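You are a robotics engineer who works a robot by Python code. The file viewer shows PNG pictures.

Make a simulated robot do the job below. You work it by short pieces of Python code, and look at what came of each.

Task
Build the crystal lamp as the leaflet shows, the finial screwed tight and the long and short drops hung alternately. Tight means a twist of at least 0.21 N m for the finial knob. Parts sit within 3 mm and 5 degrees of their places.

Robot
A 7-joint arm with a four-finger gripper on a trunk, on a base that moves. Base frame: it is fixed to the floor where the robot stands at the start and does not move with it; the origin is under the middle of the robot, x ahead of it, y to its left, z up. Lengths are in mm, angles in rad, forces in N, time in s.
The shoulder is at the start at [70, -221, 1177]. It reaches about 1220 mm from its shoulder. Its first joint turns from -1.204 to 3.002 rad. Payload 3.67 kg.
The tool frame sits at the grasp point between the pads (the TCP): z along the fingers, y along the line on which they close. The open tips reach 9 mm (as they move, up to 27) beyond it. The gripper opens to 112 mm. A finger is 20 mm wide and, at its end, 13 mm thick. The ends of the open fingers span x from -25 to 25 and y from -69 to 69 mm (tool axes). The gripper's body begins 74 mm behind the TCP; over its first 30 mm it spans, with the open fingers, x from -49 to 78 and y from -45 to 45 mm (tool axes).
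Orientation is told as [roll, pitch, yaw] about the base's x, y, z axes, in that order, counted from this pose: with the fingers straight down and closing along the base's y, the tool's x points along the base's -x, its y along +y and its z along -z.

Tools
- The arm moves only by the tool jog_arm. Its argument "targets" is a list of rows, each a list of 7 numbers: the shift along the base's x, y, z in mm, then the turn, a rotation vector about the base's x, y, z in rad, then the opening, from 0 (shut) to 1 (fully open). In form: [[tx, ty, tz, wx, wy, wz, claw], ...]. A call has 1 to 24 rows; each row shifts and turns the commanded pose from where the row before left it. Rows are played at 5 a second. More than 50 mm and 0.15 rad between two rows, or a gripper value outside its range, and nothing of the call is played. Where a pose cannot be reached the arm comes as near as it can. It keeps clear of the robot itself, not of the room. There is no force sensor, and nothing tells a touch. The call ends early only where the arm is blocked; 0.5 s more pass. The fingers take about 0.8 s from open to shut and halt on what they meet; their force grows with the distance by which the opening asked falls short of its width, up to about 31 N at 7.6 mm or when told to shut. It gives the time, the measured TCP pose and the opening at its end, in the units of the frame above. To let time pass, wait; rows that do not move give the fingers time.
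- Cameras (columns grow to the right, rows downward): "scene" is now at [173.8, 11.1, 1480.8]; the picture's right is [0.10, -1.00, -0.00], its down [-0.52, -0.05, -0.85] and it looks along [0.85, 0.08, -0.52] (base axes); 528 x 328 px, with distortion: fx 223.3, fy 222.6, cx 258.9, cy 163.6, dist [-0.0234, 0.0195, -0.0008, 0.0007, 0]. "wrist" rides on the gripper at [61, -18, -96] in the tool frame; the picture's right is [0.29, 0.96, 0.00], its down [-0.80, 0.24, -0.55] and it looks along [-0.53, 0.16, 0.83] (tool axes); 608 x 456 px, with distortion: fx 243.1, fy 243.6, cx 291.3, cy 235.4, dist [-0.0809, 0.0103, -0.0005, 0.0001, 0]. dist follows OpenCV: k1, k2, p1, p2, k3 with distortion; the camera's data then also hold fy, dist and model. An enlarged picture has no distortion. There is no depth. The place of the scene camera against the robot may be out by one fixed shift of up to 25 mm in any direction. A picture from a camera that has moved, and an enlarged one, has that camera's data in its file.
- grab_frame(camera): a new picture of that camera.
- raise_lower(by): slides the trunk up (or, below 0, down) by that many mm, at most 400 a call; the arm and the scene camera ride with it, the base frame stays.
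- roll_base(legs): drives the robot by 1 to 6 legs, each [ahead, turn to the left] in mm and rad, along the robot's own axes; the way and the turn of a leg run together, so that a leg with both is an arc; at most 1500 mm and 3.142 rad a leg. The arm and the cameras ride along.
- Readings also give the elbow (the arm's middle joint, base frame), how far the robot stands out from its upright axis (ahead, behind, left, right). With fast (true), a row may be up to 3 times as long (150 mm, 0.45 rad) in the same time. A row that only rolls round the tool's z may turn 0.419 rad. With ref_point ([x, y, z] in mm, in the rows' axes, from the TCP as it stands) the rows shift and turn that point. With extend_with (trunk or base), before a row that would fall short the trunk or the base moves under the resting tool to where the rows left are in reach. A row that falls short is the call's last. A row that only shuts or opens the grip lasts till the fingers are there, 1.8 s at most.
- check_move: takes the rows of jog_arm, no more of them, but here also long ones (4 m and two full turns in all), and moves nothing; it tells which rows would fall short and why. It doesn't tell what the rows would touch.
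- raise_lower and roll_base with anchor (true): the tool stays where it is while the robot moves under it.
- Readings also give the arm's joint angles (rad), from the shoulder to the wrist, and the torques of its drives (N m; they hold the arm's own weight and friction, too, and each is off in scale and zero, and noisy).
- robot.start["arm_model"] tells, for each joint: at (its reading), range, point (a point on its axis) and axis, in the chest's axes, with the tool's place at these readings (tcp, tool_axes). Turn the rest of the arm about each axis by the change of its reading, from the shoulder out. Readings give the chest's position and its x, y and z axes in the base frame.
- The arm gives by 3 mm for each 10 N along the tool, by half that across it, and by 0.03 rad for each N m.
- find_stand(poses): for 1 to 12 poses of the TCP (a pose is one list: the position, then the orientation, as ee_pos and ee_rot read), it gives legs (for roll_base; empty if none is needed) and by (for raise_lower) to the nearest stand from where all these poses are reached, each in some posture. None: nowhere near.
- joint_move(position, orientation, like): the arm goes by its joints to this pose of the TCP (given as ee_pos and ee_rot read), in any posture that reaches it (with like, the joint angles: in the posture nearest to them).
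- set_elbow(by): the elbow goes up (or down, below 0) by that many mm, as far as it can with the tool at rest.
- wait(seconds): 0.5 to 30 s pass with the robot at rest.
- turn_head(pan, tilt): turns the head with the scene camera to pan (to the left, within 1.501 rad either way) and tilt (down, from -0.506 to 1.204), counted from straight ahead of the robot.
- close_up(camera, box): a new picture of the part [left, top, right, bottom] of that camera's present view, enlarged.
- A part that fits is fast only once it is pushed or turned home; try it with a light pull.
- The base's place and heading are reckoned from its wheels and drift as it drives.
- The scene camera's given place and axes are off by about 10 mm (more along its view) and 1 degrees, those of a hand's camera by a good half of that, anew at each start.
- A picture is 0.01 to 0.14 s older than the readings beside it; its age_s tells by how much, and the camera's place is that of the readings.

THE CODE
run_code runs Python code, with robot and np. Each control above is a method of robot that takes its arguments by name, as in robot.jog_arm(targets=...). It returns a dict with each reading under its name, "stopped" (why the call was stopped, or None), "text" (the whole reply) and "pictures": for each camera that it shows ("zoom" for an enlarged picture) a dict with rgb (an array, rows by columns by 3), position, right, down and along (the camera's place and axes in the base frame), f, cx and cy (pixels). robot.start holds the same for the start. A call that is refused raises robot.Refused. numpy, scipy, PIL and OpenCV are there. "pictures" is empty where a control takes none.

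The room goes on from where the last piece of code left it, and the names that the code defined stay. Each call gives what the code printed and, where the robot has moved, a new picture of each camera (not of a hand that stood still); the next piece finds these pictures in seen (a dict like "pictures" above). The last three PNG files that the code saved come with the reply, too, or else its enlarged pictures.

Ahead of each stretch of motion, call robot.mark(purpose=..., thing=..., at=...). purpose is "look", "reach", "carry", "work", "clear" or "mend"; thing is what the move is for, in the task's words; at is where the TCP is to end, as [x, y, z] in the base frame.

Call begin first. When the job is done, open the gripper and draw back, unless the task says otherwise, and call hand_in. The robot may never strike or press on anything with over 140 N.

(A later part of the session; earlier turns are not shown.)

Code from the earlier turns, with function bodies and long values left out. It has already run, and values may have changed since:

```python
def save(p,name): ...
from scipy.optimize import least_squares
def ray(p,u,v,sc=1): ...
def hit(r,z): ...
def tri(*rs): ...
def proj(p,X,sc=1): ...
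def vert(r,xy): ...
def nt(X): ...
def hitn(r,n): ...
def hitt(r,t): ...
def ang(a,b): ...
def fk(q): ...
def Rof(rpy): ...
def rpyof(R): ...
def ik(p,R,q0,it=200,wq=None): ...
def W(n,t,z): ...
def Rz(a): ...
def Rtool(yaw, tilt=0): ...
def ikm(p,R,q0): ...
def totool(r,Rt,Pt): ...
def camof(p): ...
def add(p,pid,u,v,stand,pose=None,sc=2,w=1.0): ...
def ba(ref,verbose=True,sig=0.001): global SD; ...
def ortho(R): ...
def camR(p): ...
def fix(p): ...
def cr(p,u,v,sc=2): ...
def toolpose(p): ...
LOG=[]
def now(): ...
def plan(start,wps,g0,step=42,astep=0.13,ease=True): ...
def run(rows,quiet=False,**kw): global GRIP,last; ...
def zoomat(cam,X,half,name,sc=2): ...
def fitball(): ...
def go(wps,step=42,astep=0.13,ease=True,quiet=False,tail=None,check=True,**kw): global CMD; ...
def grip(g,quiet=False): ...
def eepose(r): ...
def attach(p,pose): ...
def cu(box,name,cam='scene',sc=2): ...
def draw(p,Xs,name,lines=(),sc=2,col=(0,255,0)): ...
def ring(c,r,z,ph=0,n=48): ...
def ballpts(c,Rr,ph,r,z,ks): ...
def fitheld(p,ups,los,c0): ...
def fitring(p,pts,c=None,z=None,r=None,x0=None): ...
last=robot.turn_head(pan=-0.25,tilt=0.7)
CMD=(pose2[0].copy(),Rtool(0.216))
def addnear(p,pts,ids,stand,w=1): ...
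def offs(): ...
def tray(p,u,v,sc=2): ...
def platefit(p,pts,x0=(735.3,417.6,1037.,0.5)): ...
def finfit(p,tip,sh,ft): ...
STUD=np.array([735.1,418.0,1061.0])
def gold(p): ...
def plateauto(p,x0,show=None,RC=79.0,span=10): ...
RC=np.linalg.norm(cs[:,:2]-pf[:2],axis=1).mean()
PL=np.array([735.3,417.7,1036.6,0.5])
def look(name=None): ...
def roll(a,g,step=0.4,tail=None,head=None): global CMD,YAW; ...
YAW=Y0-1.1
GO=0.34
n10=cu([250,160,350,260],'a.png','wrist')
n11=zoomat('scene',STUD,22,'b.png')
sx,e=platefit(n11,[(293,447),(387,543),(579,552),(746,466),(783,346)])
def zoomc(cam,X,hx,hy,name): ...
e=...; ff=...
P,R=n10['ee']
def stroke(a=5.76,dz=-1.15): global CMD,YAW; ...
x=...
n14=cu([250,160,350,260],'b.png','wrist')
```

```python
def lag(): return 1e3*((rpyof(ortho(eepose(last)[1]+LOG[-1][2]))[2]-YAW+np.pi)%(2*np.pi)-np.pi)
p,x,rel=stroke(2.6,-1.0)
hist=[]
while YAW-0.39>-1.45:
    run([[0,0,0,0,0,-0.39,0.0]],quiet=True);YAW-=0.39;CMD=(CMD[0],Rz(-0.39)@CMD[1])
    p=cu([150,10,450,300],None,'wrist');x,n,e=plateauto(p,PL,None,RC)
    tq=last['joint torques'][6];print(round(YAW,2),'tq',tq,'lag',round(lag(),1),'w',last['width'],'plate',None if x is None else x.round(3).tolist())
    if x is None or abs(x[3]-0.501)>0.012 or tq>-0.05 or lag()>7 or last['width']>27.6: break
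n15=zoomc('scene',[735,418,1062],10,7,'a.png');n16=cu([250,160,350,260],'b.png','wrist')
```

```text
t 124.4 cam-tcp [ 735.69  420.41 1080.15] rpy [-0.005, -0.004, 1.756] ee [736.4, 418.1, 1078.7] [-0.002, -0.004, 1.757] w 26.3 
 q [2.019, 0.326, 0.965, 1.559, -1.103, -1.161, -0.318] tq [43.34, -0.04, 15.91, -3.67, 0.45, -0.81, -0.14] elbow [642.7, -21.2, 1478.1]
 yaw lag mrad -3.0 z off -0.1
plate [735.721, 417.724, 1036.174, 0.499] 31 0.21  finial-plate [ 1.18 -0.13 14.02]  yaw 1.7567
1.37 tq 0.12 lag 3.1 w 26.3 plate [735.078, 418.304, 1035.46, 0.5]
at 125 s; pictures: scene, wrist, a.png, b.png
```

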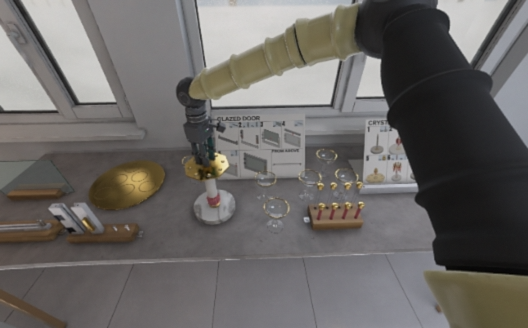

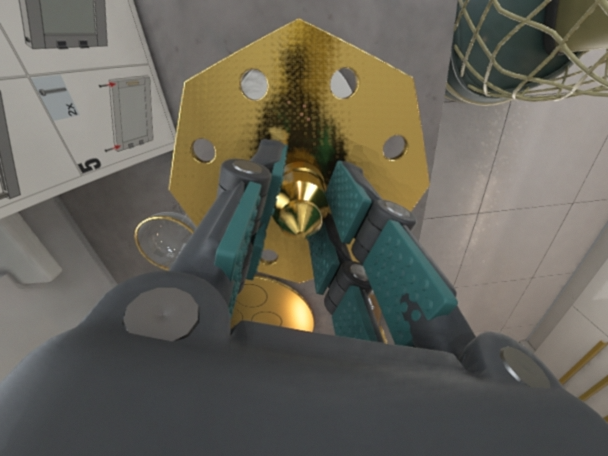

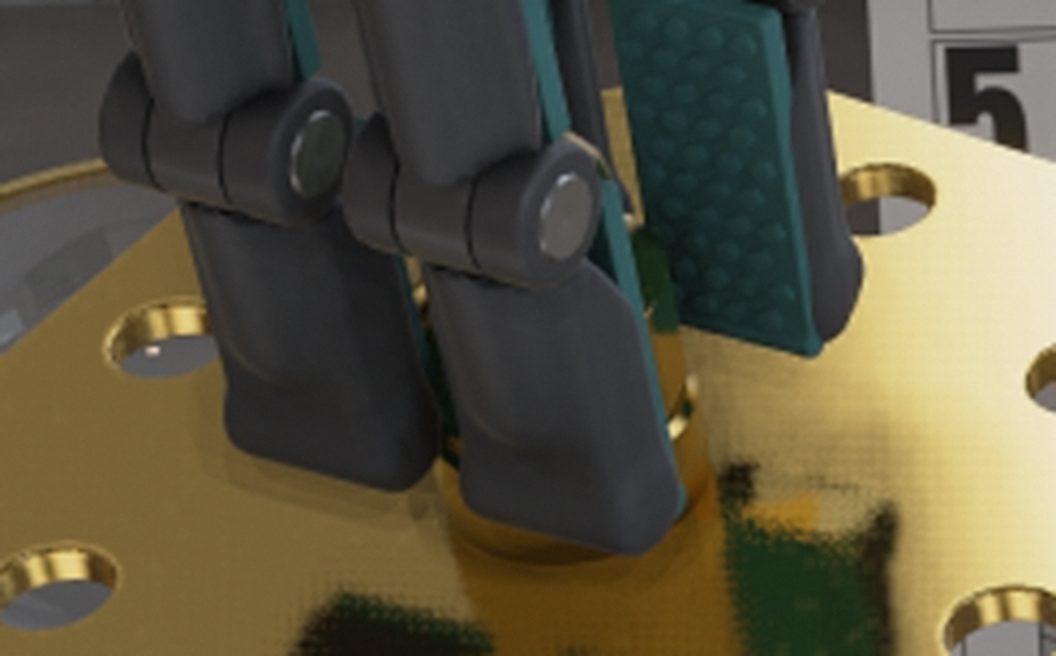

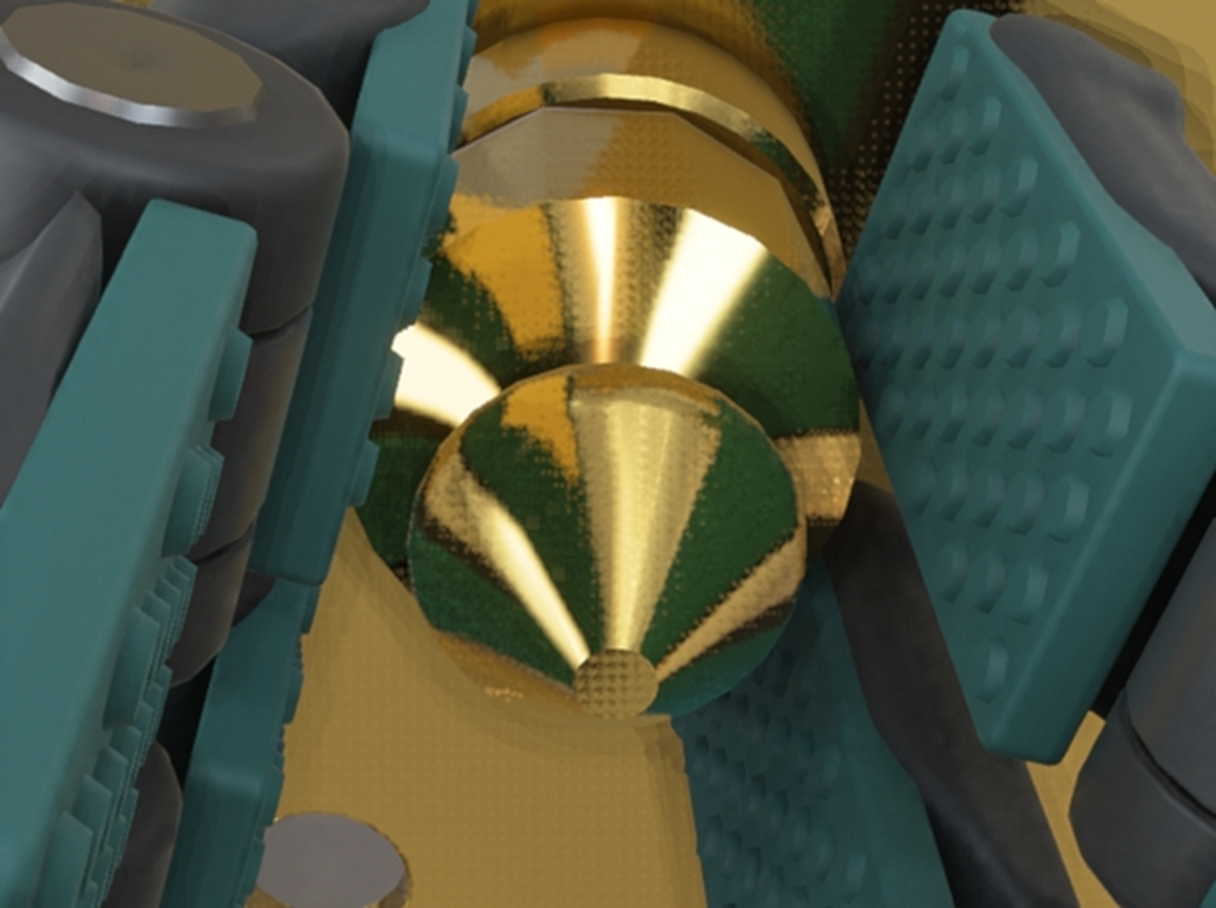

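```python
def tq(n=6):
    v=[robot.wait(seconds=0.5)['joint torques'][6] for _ in range(n)];print(v,'mean',round(np.mean(v),3));return np.mean(v)
base=[l[0]['joint torques'][6] for l in LOG[:-2]];print(np.mean(base),np.std(base),len(base))
tq()
```

```text
-0.322 0.08481614102149293 45
[0.0, -0.1, -0.15, -0.25, -0.42, -0.3] mean -0.203
at 128 s; pictures: scene, wrist
```

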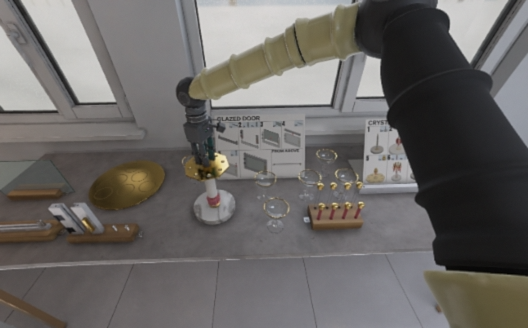

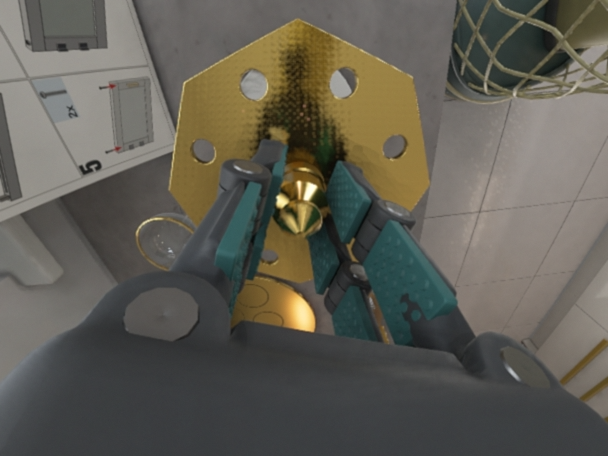

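```python
def fvert(p,pts):
    """angle (deg, mod 30) of the finial's corners in the room"""
    P,R=p['ee'];out=[]
    X=np.array([hit(tray(p,*q),28.0) for q in pts])[:,:2]
    s=least_squares(lambda c:np.r_[np.linalg.norm(X-c,axis=1)-14.4,0.3*c],[0,0]);a=np.arctan2(*(X-s.x).T[::-1])
    a=np.angle(np.exp(12j*a).mean())/12
    return np.degrees(a),np.degrees(rpyof(R)[2]-a)%30
print('before',fvert(n14,[(441,157),(556,103),(687,113)]),fvert(n16,[(545,108),(674,113),(779,183)]))
n17=cu([250,160,350,260],'a.png','wrist')
def step(a):
    global YAW,CMD
    run([[0,0,0,0,0,-a,0.0]],quiet=True);YAW-=a;CMD=(CMD[0],Rz(-a)@CMD[1])
    p=cu([150,10,450,300],None,'wrist');x,n,e=plateauto(p,PL,None,RC)
    print(round(YAW,2),'tq',last['joint torques'][6],'lag',round(lag(),1),'w',last['width'],'plate',None if x is None else x.round(3).tolist())
    return x
step(0.2)
n18=cu([250,160,350,260],'b.png','wrist');n19=zoomat('scene',STUD-[0,0,110],45,'c.png')
```

```text
before (np.float64(3.4527049512493204), np.float64(6.123175407275767)) (np.float64(1.7498606219150479), np.float64(16.925441208243782))
1.17 tq -0.04 lag 0.6 w 26.3 plate [735.012, 418.455, 1035.343, 0.495]
at 129 s; pictures: scene, wrist, a.png, b.png, c.png
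```

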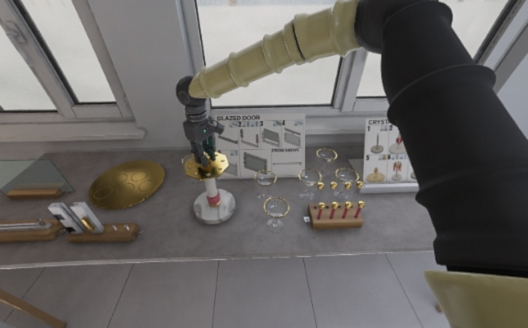

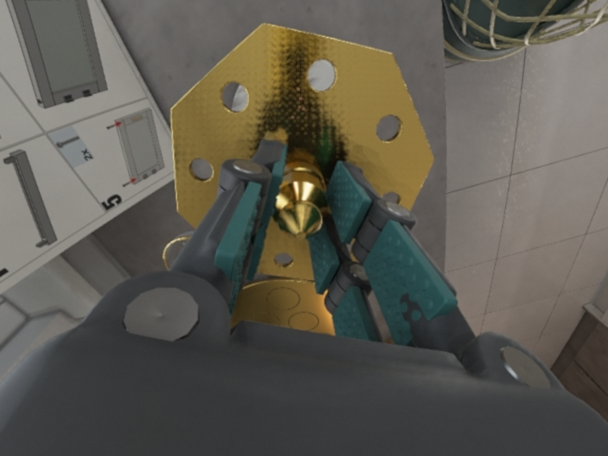

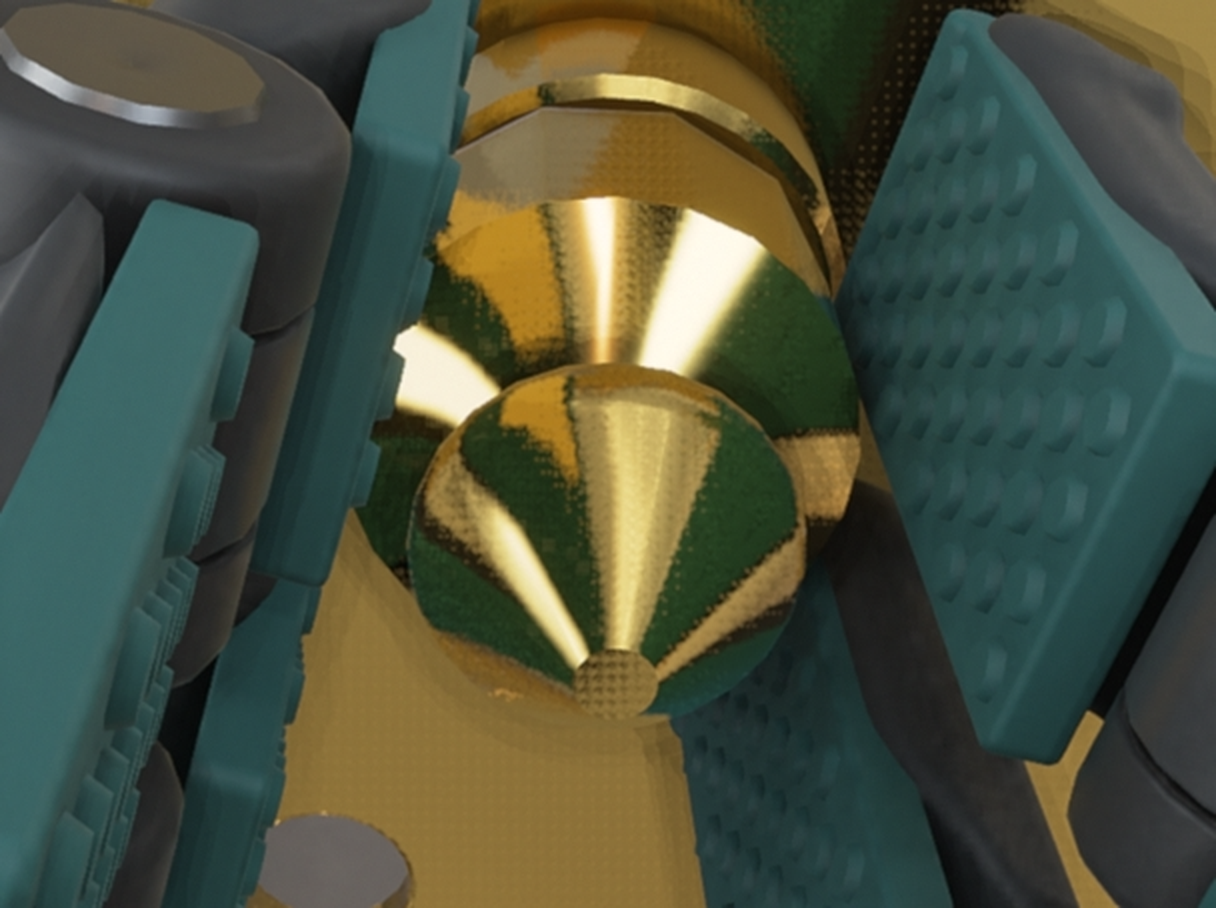

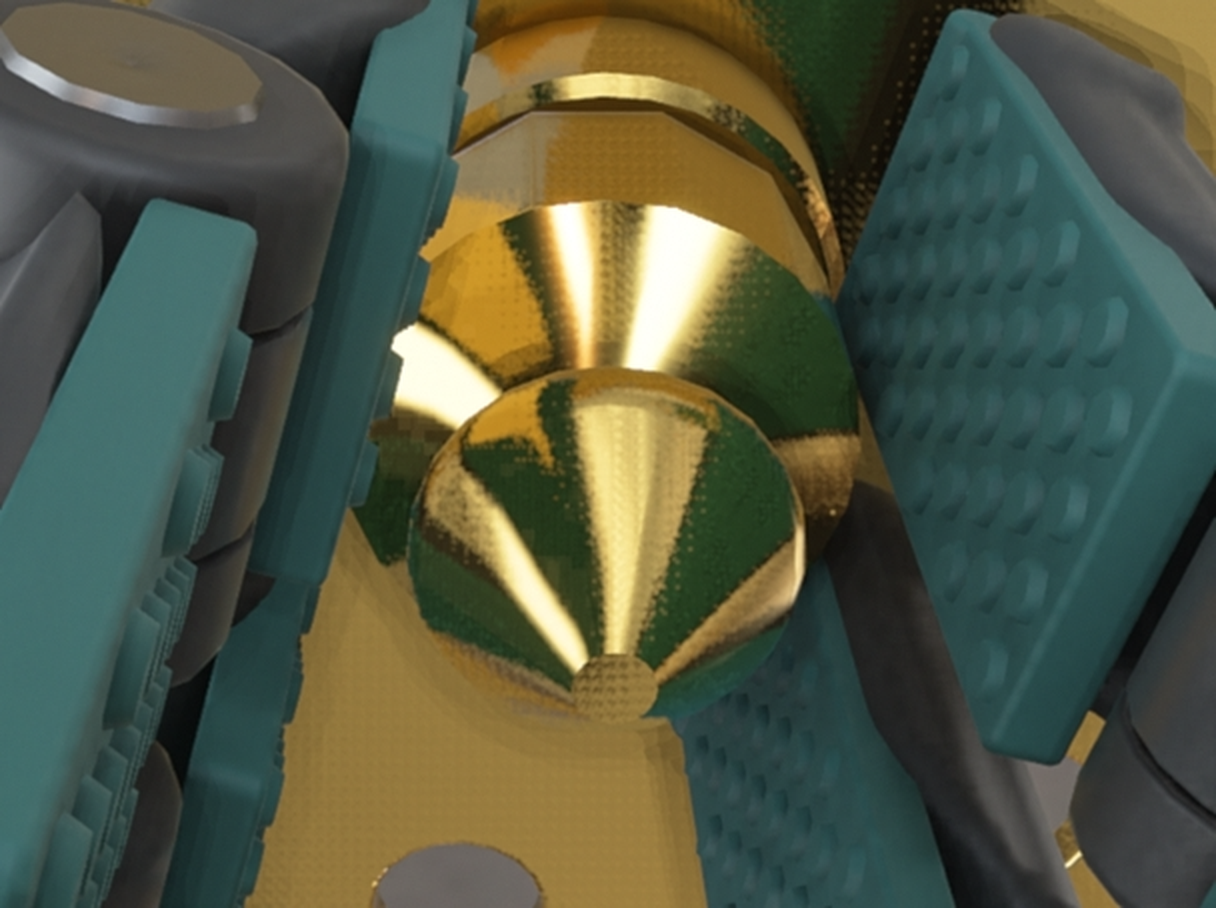

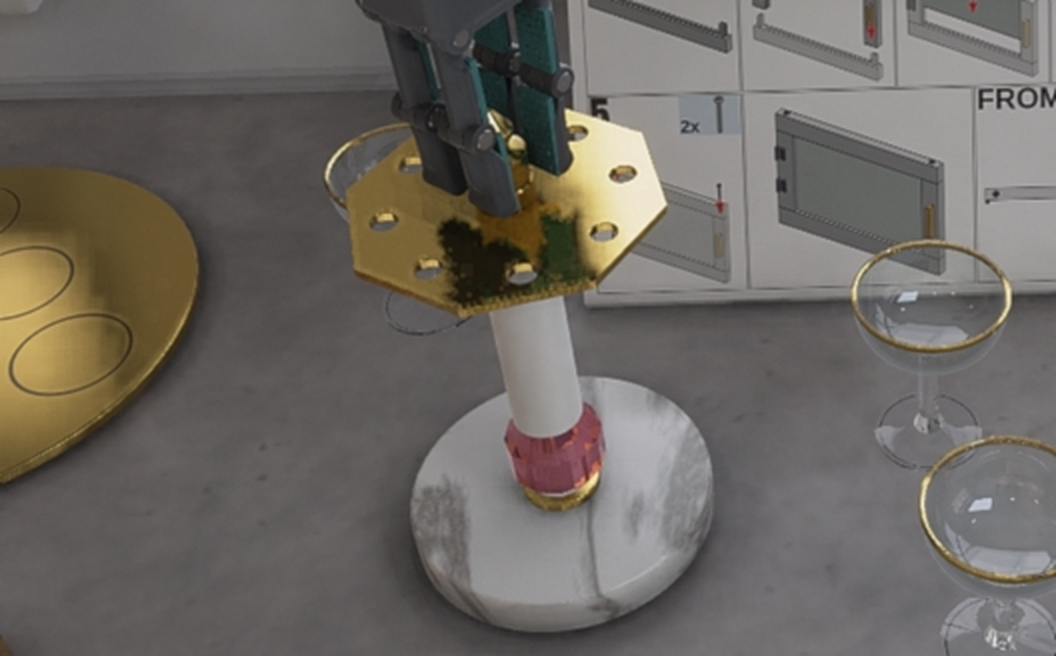

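```python
print(fvert(n18,[(534,112),(663,113),(771,175)]))
step(0.25)
n20=cu([250,160,350,260],'a.png','wrist')
```

```text
(np.float64(-1.0249006681666477), np.float64(8.098062326942298))
0.92 tq 0.06 lag 10.5 w 26.9 plate [735.221, 418.242, 1035.145, 0.484]
at 129 s; pictures: scene, wrist, a.png
```

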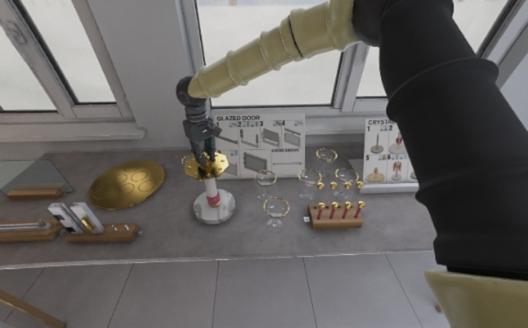

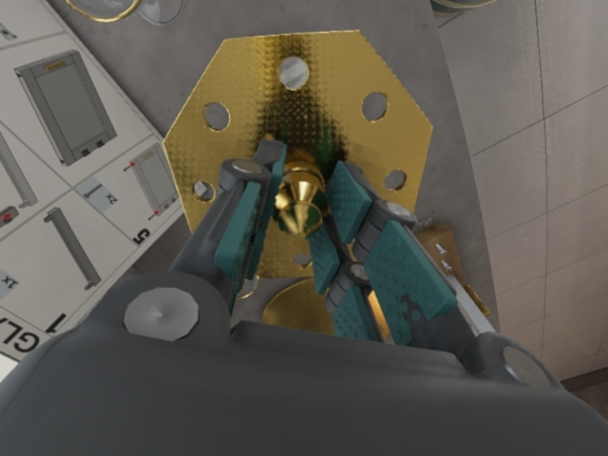

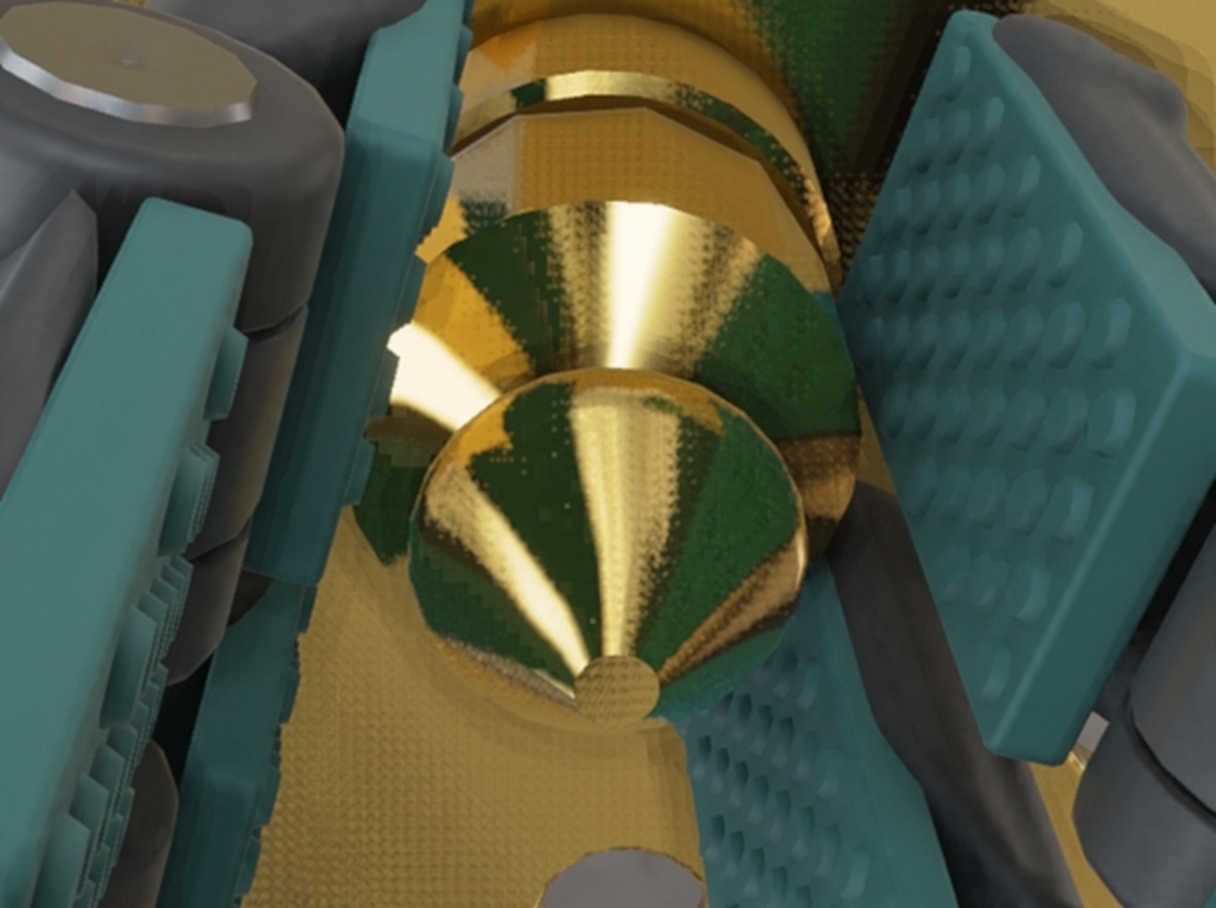

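```python
print(fvert(n20,[(515,115),(644,108),(756,161)]))
step(0.25)
n21=cu([250,160,350,260],'a.png','wrist');n22=zoomat('scene',STUD-[0,0,110],45,'c.png')
```

```text
(np.float64(-5.171100189854941), np.float64(28.48620977723194))
0.67 tq 0.08 lag 13.5 w 26.9 plate [735.407, 418.077, 1035.331, 0.485]
at 130 s; pictures: scene, wrist, a.png, c.png
```

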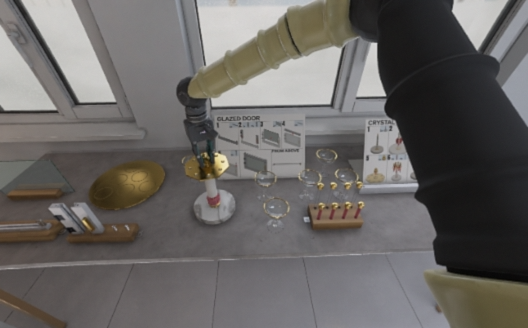

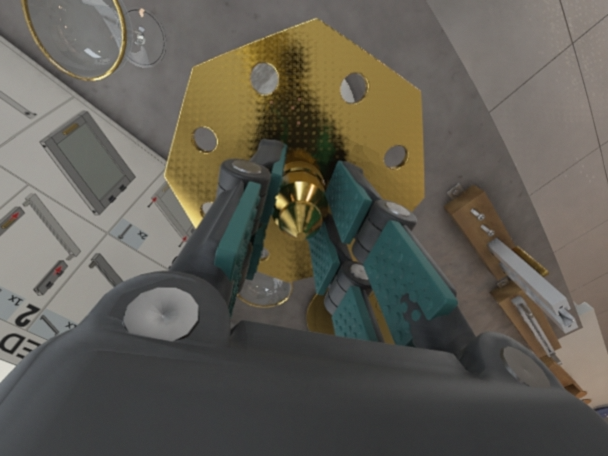

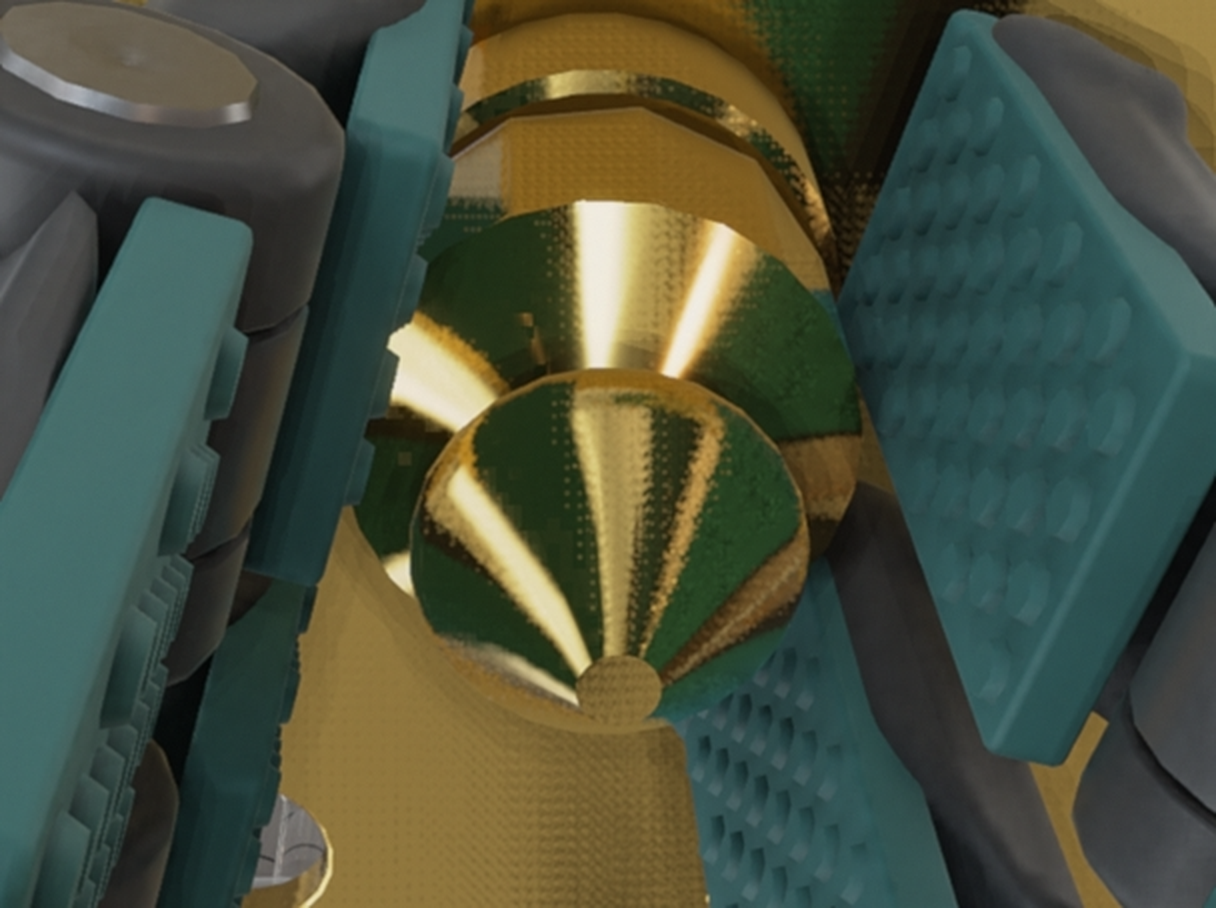

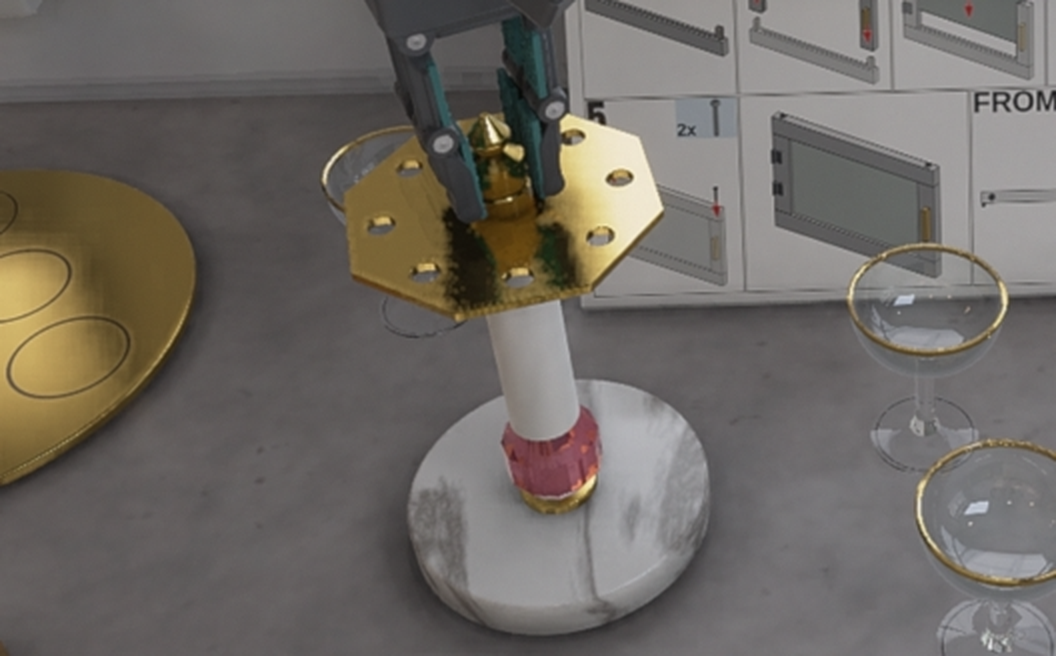

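```python
n23=zoomc('scene',[735,418,1062],10,7,'a.png')
tq(6)
r=robot.wait(seconds=0.5);print(r['ee_rot'],YAW,r['joint torques'])
```

```text
[0.14, 0.07, -0.03, -0.06, -0.19, -0.24] mean -0.052
[0.005, -0.003, 0.666] 0.6699999999999997 [43.34, 0.85, 13.18, -6.08, 0.33, -0.35, -0.13]
at 133 s; pictures: scene, wrist, a.png
```

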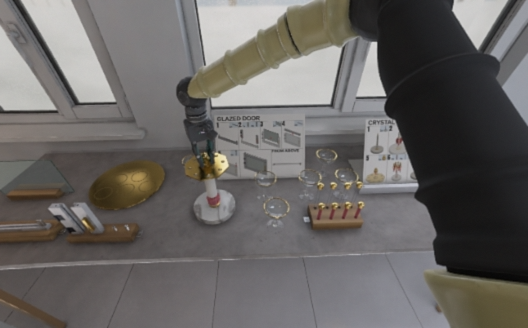

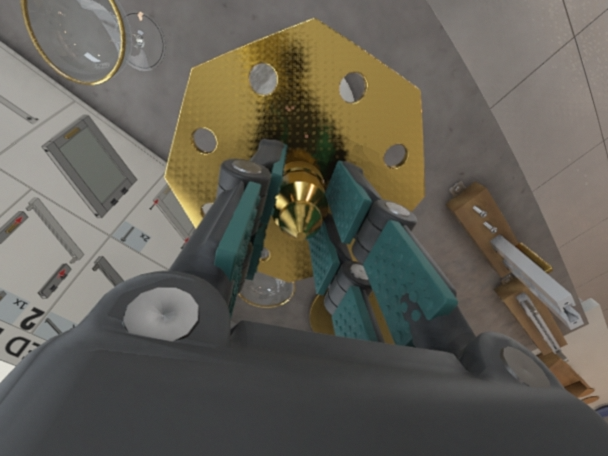

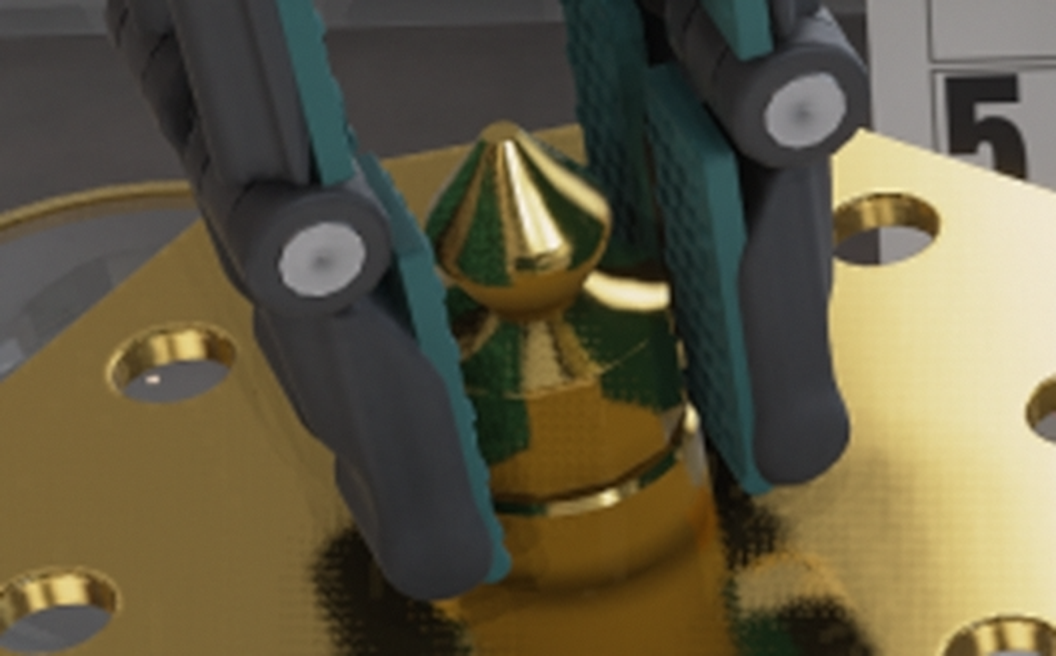

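```python
robot.mark(purpose='clear',thing='finial knob',at=[735,418,1130.])
grip(0.33)
o1=cu([250,160,350,260],'c.png','wrist')
LH=np.array([[804.1,-131.6],[794.5,-84.2],[784.5,-36.6],[774.7,10.5]]);RH=np.array([[753.3,-141.7],[743.2,-94.7],[733.1,-47.9],[723.1,-1.1]])
YR=0.25
robot.mark(purpose='reach',thing='long drop',at=[*LH[3],982.])
Pc=CMD[0].copy()
go([(Pc+[0,0,48],None,0.33),(np.array([745,310,1140.]),Rtool(0.55),0.32),(np.array([772,50,1075.]),Rtool(0.3),0.3),(np.r_[LH[3],1022],Rtool(YR),0.3)],step=44)
o2=cu([150,20,450,290],'a.png','wrist')
o3=zoomat('scene',[770,-50,930],35,'b.png')
```

```text
t 133.9 cam-tcp [ 737.16  416.58 1079.72] rpy [-0.006, -0.002, 0.667] ee [737.1, 418.9, 1077.2] [-0.005, -0.001, 0.667] w 37.2 
 q [2.119, 0.244, 0.799, 1.555, -0.944, -1.052, 0.695] tq [45.18, -0.49, 15.14, -7.36, 0.32, -0.03, -0.31] elbow [618.1, 9.4, 1518.3]
t 137.4 cam-tcp [ 775.37    9.52 1023.03] rpy [-0.001, 0.001, 0.243] ee [774.3, 9.7, 1020.9] [0.002, 0.0, 0.244] w 33.4 
 q [2.403, 0.864, 0.368, 1.963, -1.218, -0.955, 0.862] tq [32.01, -21.37, 16.56, -3.87, 0.28, 0.12, -0.23] elbow [563.6, -333.3, 1511.2]
 off cam [ 0.7 -1.   1. ] ee [-0.4 -0.8 -1.1] rot mrad [-1.1  0.5 -7.1] rows 13
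at 137 s; pictures: scene, wrist, c.png, a.png, b.png
```

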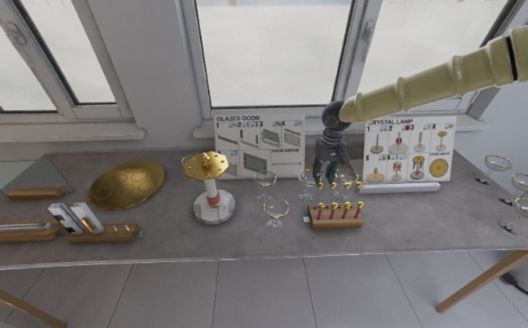

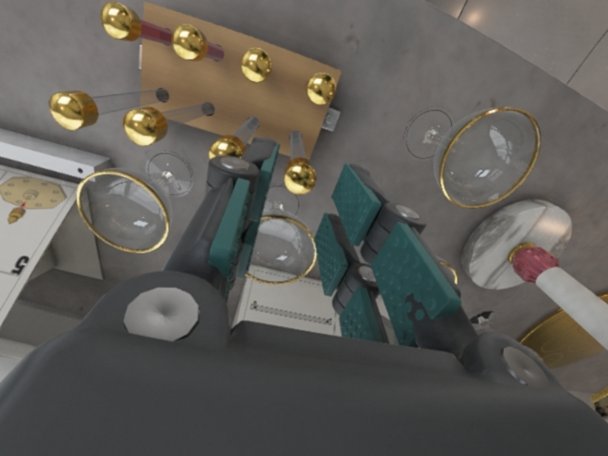

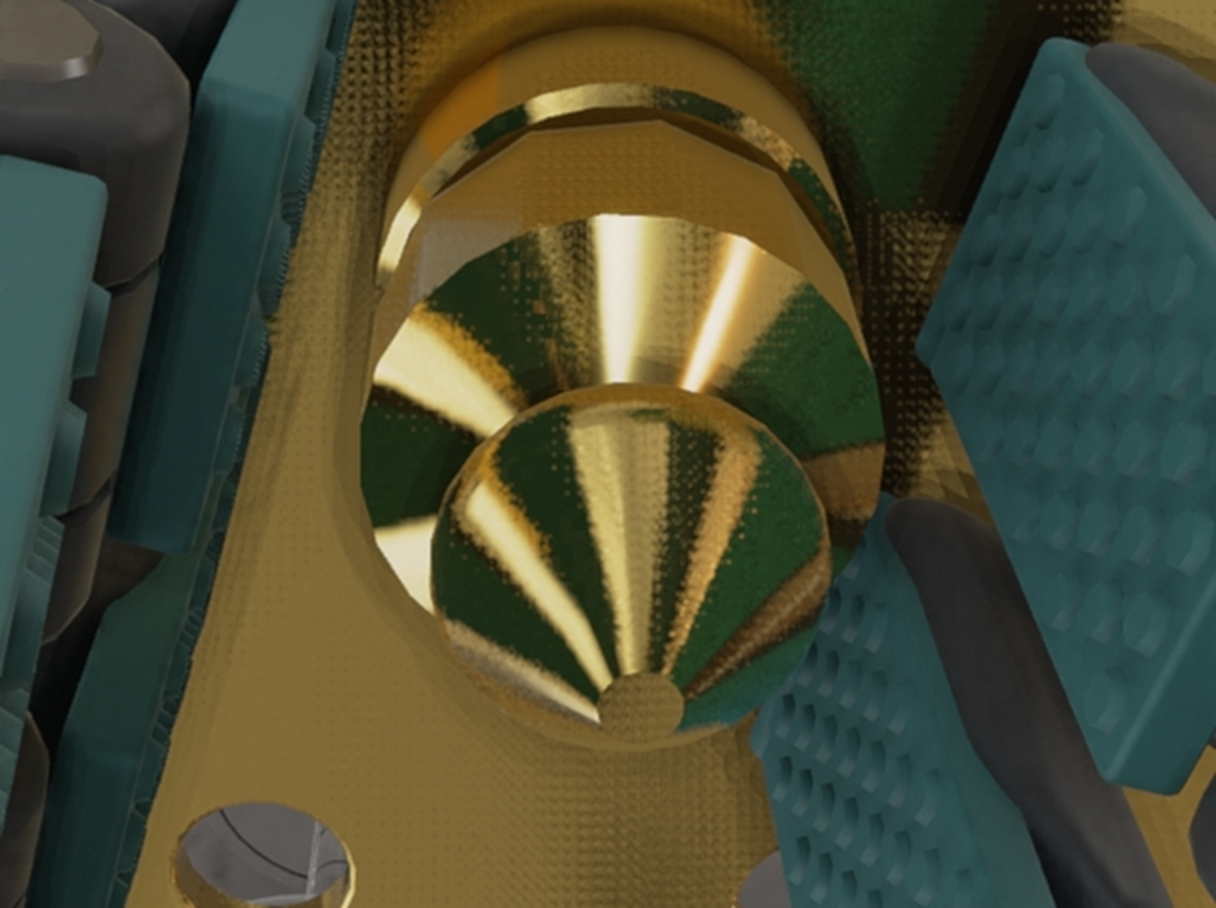

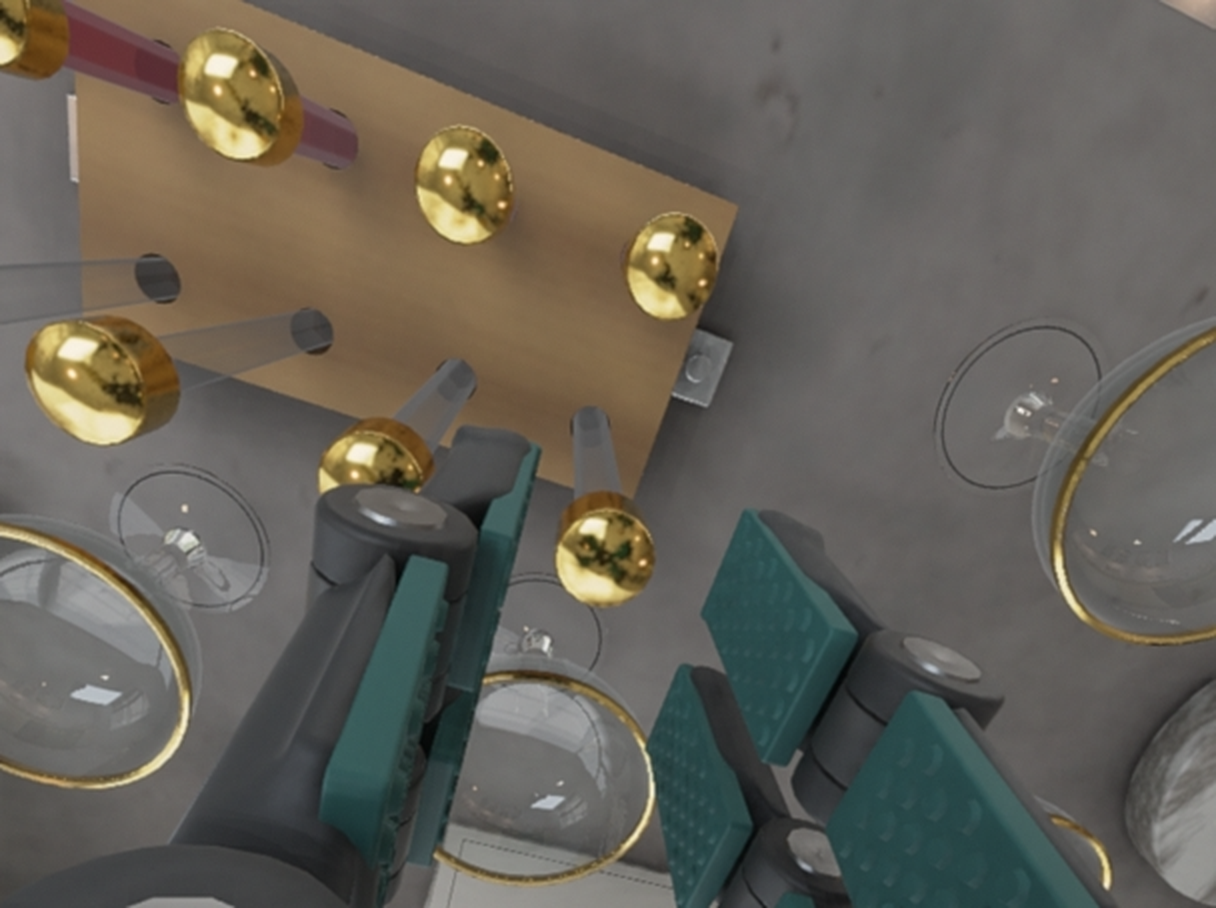

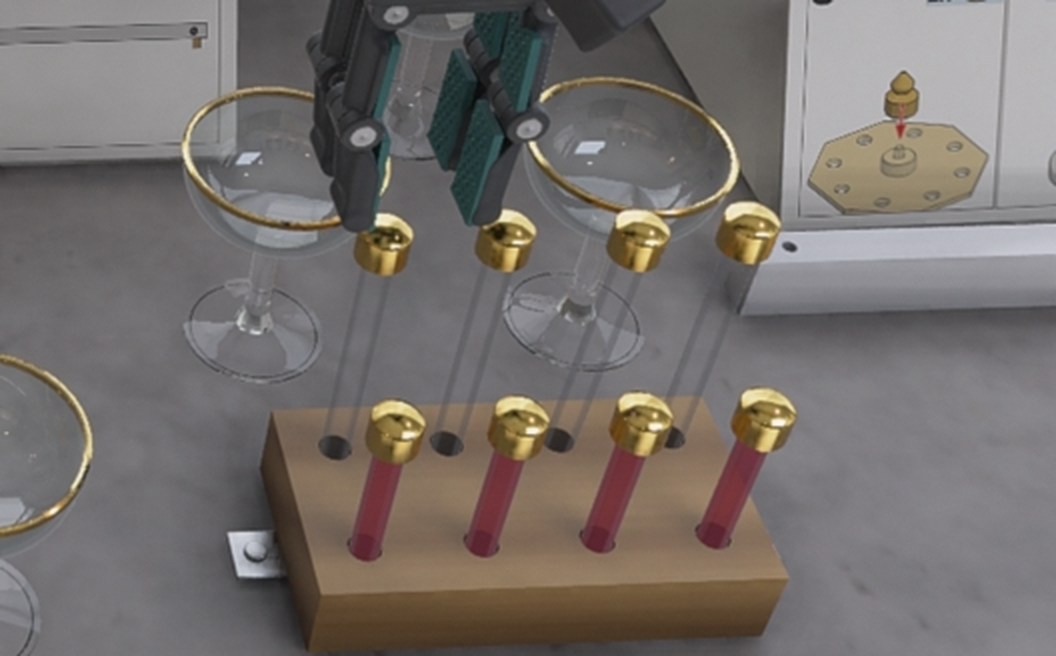

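```python
o4=cu([265,125,335,205],'a.png','wrist');o5=cu([30,0,230,160],'b.png','wrist');o6=zoomc('scene',[776,10,962],10,7,'c.png')
print('holes wrist',[hit(cr(o2,*q),837.6)[:2] for q in [(157,278),(311,331),(455,381),(590,427)]])
print('holes scene',[hit(cr(o3,*q),837.6)[:2] for q in [(669,437),(558,440),(446,443),(335,447)]])
for nm,a,b in [('L3',(605,556),(384,238)),('L1',(85,381),(638,234)),('R3',(673,265),(396,424)),('R2',(463,185),(520,420)),('R1',(232,94),(643,417))]: print(nm,tri(cr(o2,*a),cr(o3,*b)))
```

```text
holes wrist [array([ 803.6 , -129.84]), array([793.4 , -82.96]), array([783.3, -35.9]), array([772.91,  11.17])]
holes scene [array([ 804.41, -130.32]), array([794.69, -83.3 ]), array([784.93, -35.94]), array([774.7 ,  10.93])]
L3 (array([772.72,  11.28, 965.6 ]), [0.1, 0.1])
L1 (array([791.59, -86.77, 966.03]), [1.0, 1.0])
R3 (array([721.44,   0.3 , 917.34]), [0.4, 0.4])
R2 (array([732.04, -46.76, 916.85]), [0.3, 0.3])
R1 (array([742.12, -93.67, 916.36]), [0.4, 0.4])
at 137 s; pictures: a.png, b.png, c.png
```

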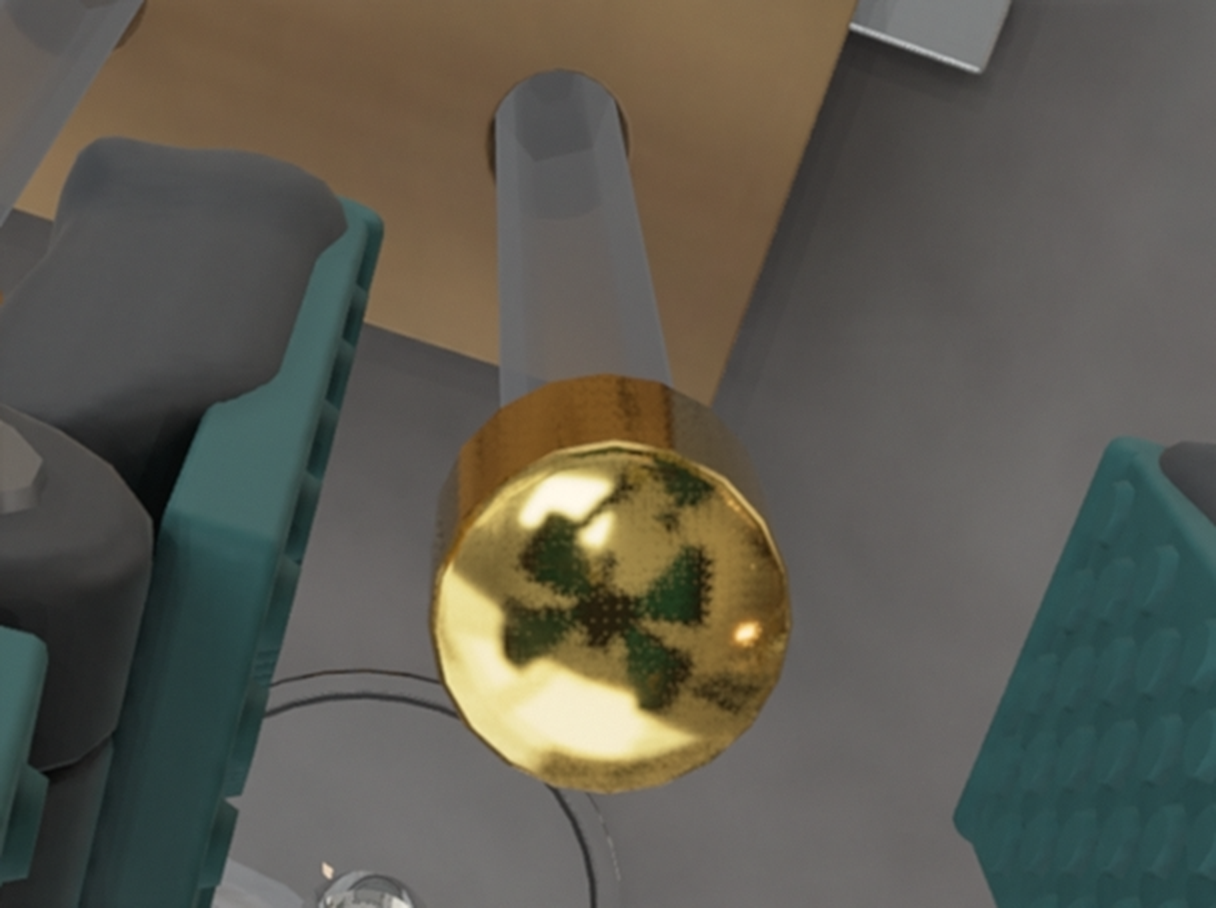

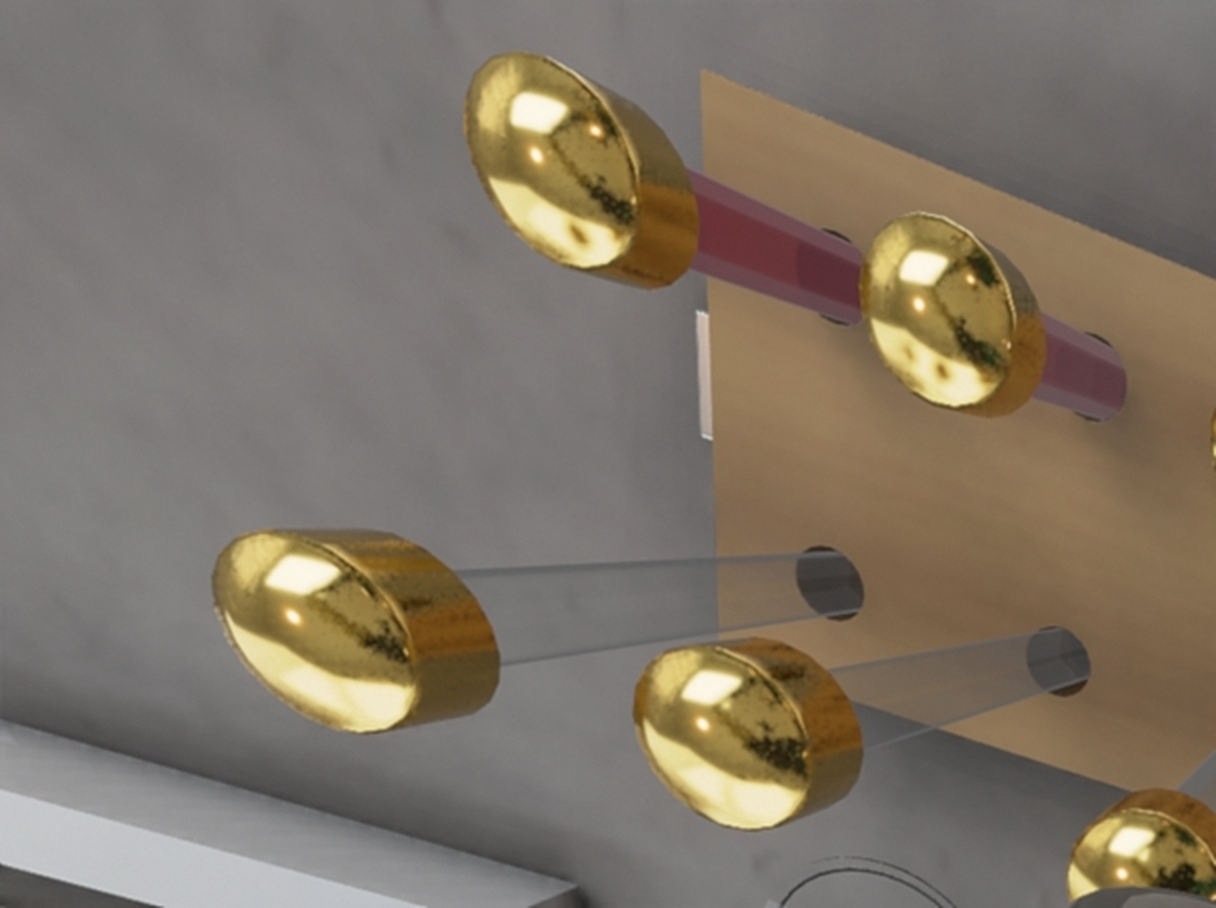

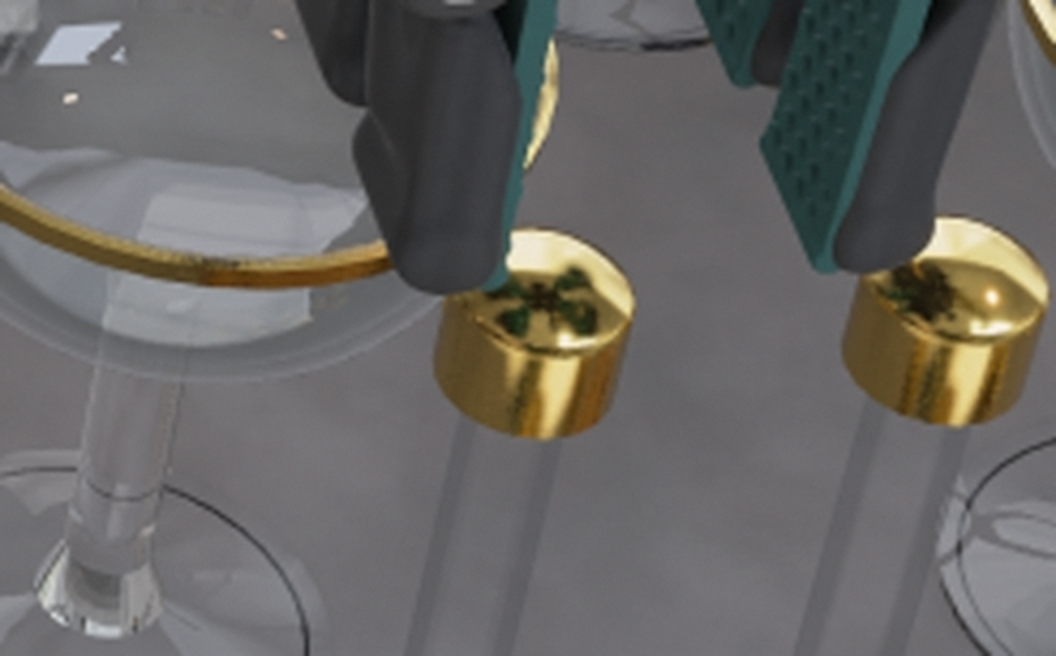

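```python
f,e=fitring(o4,[(431,612),(482,490),(611,440),(740,488),(792,615),(740,740),(611,794),(482,738)],z=966,x0=[773,11,966,10]);print(f,e)
print('cap bottom',fitring(o4,[(470,440),(530,392),(608,374),(690,396),(745,450)],c=f,r=f[3],x0=[773,11,952,10]))
print('hole',fitring(o4,[(486,145),(560,68),(631,140),(557,218)],z=837.6,x0=[773,11,837,7]))
print('shaft',np.linalg.norm(hit(cr(o4,496,120),837.6)-hit(cr(o4,620,120),837.6)))
LC=np.array([hit(cr(o5,314,630),966)[:2],hit(cr(o5,721,736),966)[:2],hit(cr(o3,506,235),966)[:2]+f[:2]-hit(cr(o3,384,238),966)[:2],f[:2]])
RCp=np.array([hit(cr(o5,551,160),917)[:2],hit(cr(o2,232,94),917)[:2],hit(cr(o2,463,185),917)[:2],hit(cr(o2,673,265),917)[:2]])
LC+=[0.5,-0.3];RCp+=[0.5,-0.3]
print(LC,RCp)
tgt=np.r_[f[:2]+[0.3,0],982.]
go([(tgt-0.7*offs(),None,0.28)],step=18)
o7=cu([255,160,345,250],'a.png','wrist')
print(np.array(last['ee_pos'])-tgt)
```

```text
[773.26  11.7  966.    10.56] 0.11620827902392428
cap bottom (array([773.26,  11.7 , 953.16,  10.56]), np.float64(0.049759360013255004))
hole (array([772.82,  11.43, 837.6 ,   6.98]), np.float64(0.08452585243442479))
shaft 12.023442850643255
[[ 804.59 -131.35]
 [ 792.61  -88.28]
 [ 783.34  -35.27]
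 [ 773.76   11.4 ]] [[ 753.24 -141.6 ]
 [ 742.59  -94.18]
 [ 732.48  -47.38]
 [ 721.81   -0.32]]
t 138.6 cam-tcp [772.68  11.88 983.14] rpy [0.001, 0.001, 0.244] ee [772.6, 12.7, 981.6] [0.002, 0.0, 0.244] w 32.4 
 q [2.337, 0.843, 0.361, 1.958, -1.255, -0.888, 0.89] tq [31.91, -19.57, 15.98, -3.09, 0.39, 0.11, -0.38] elbow [577.6, -317.2, 1497.0]
 off cam [-1.2 -0.4  0.4] ee [-1.2  0.4 -1.2] rot mrad [ 0.3  1.2 -6.4] rows 4
[-0.96  1.   -0.4 ]
at 139 s; pictures: scene, wrist, a.png
```

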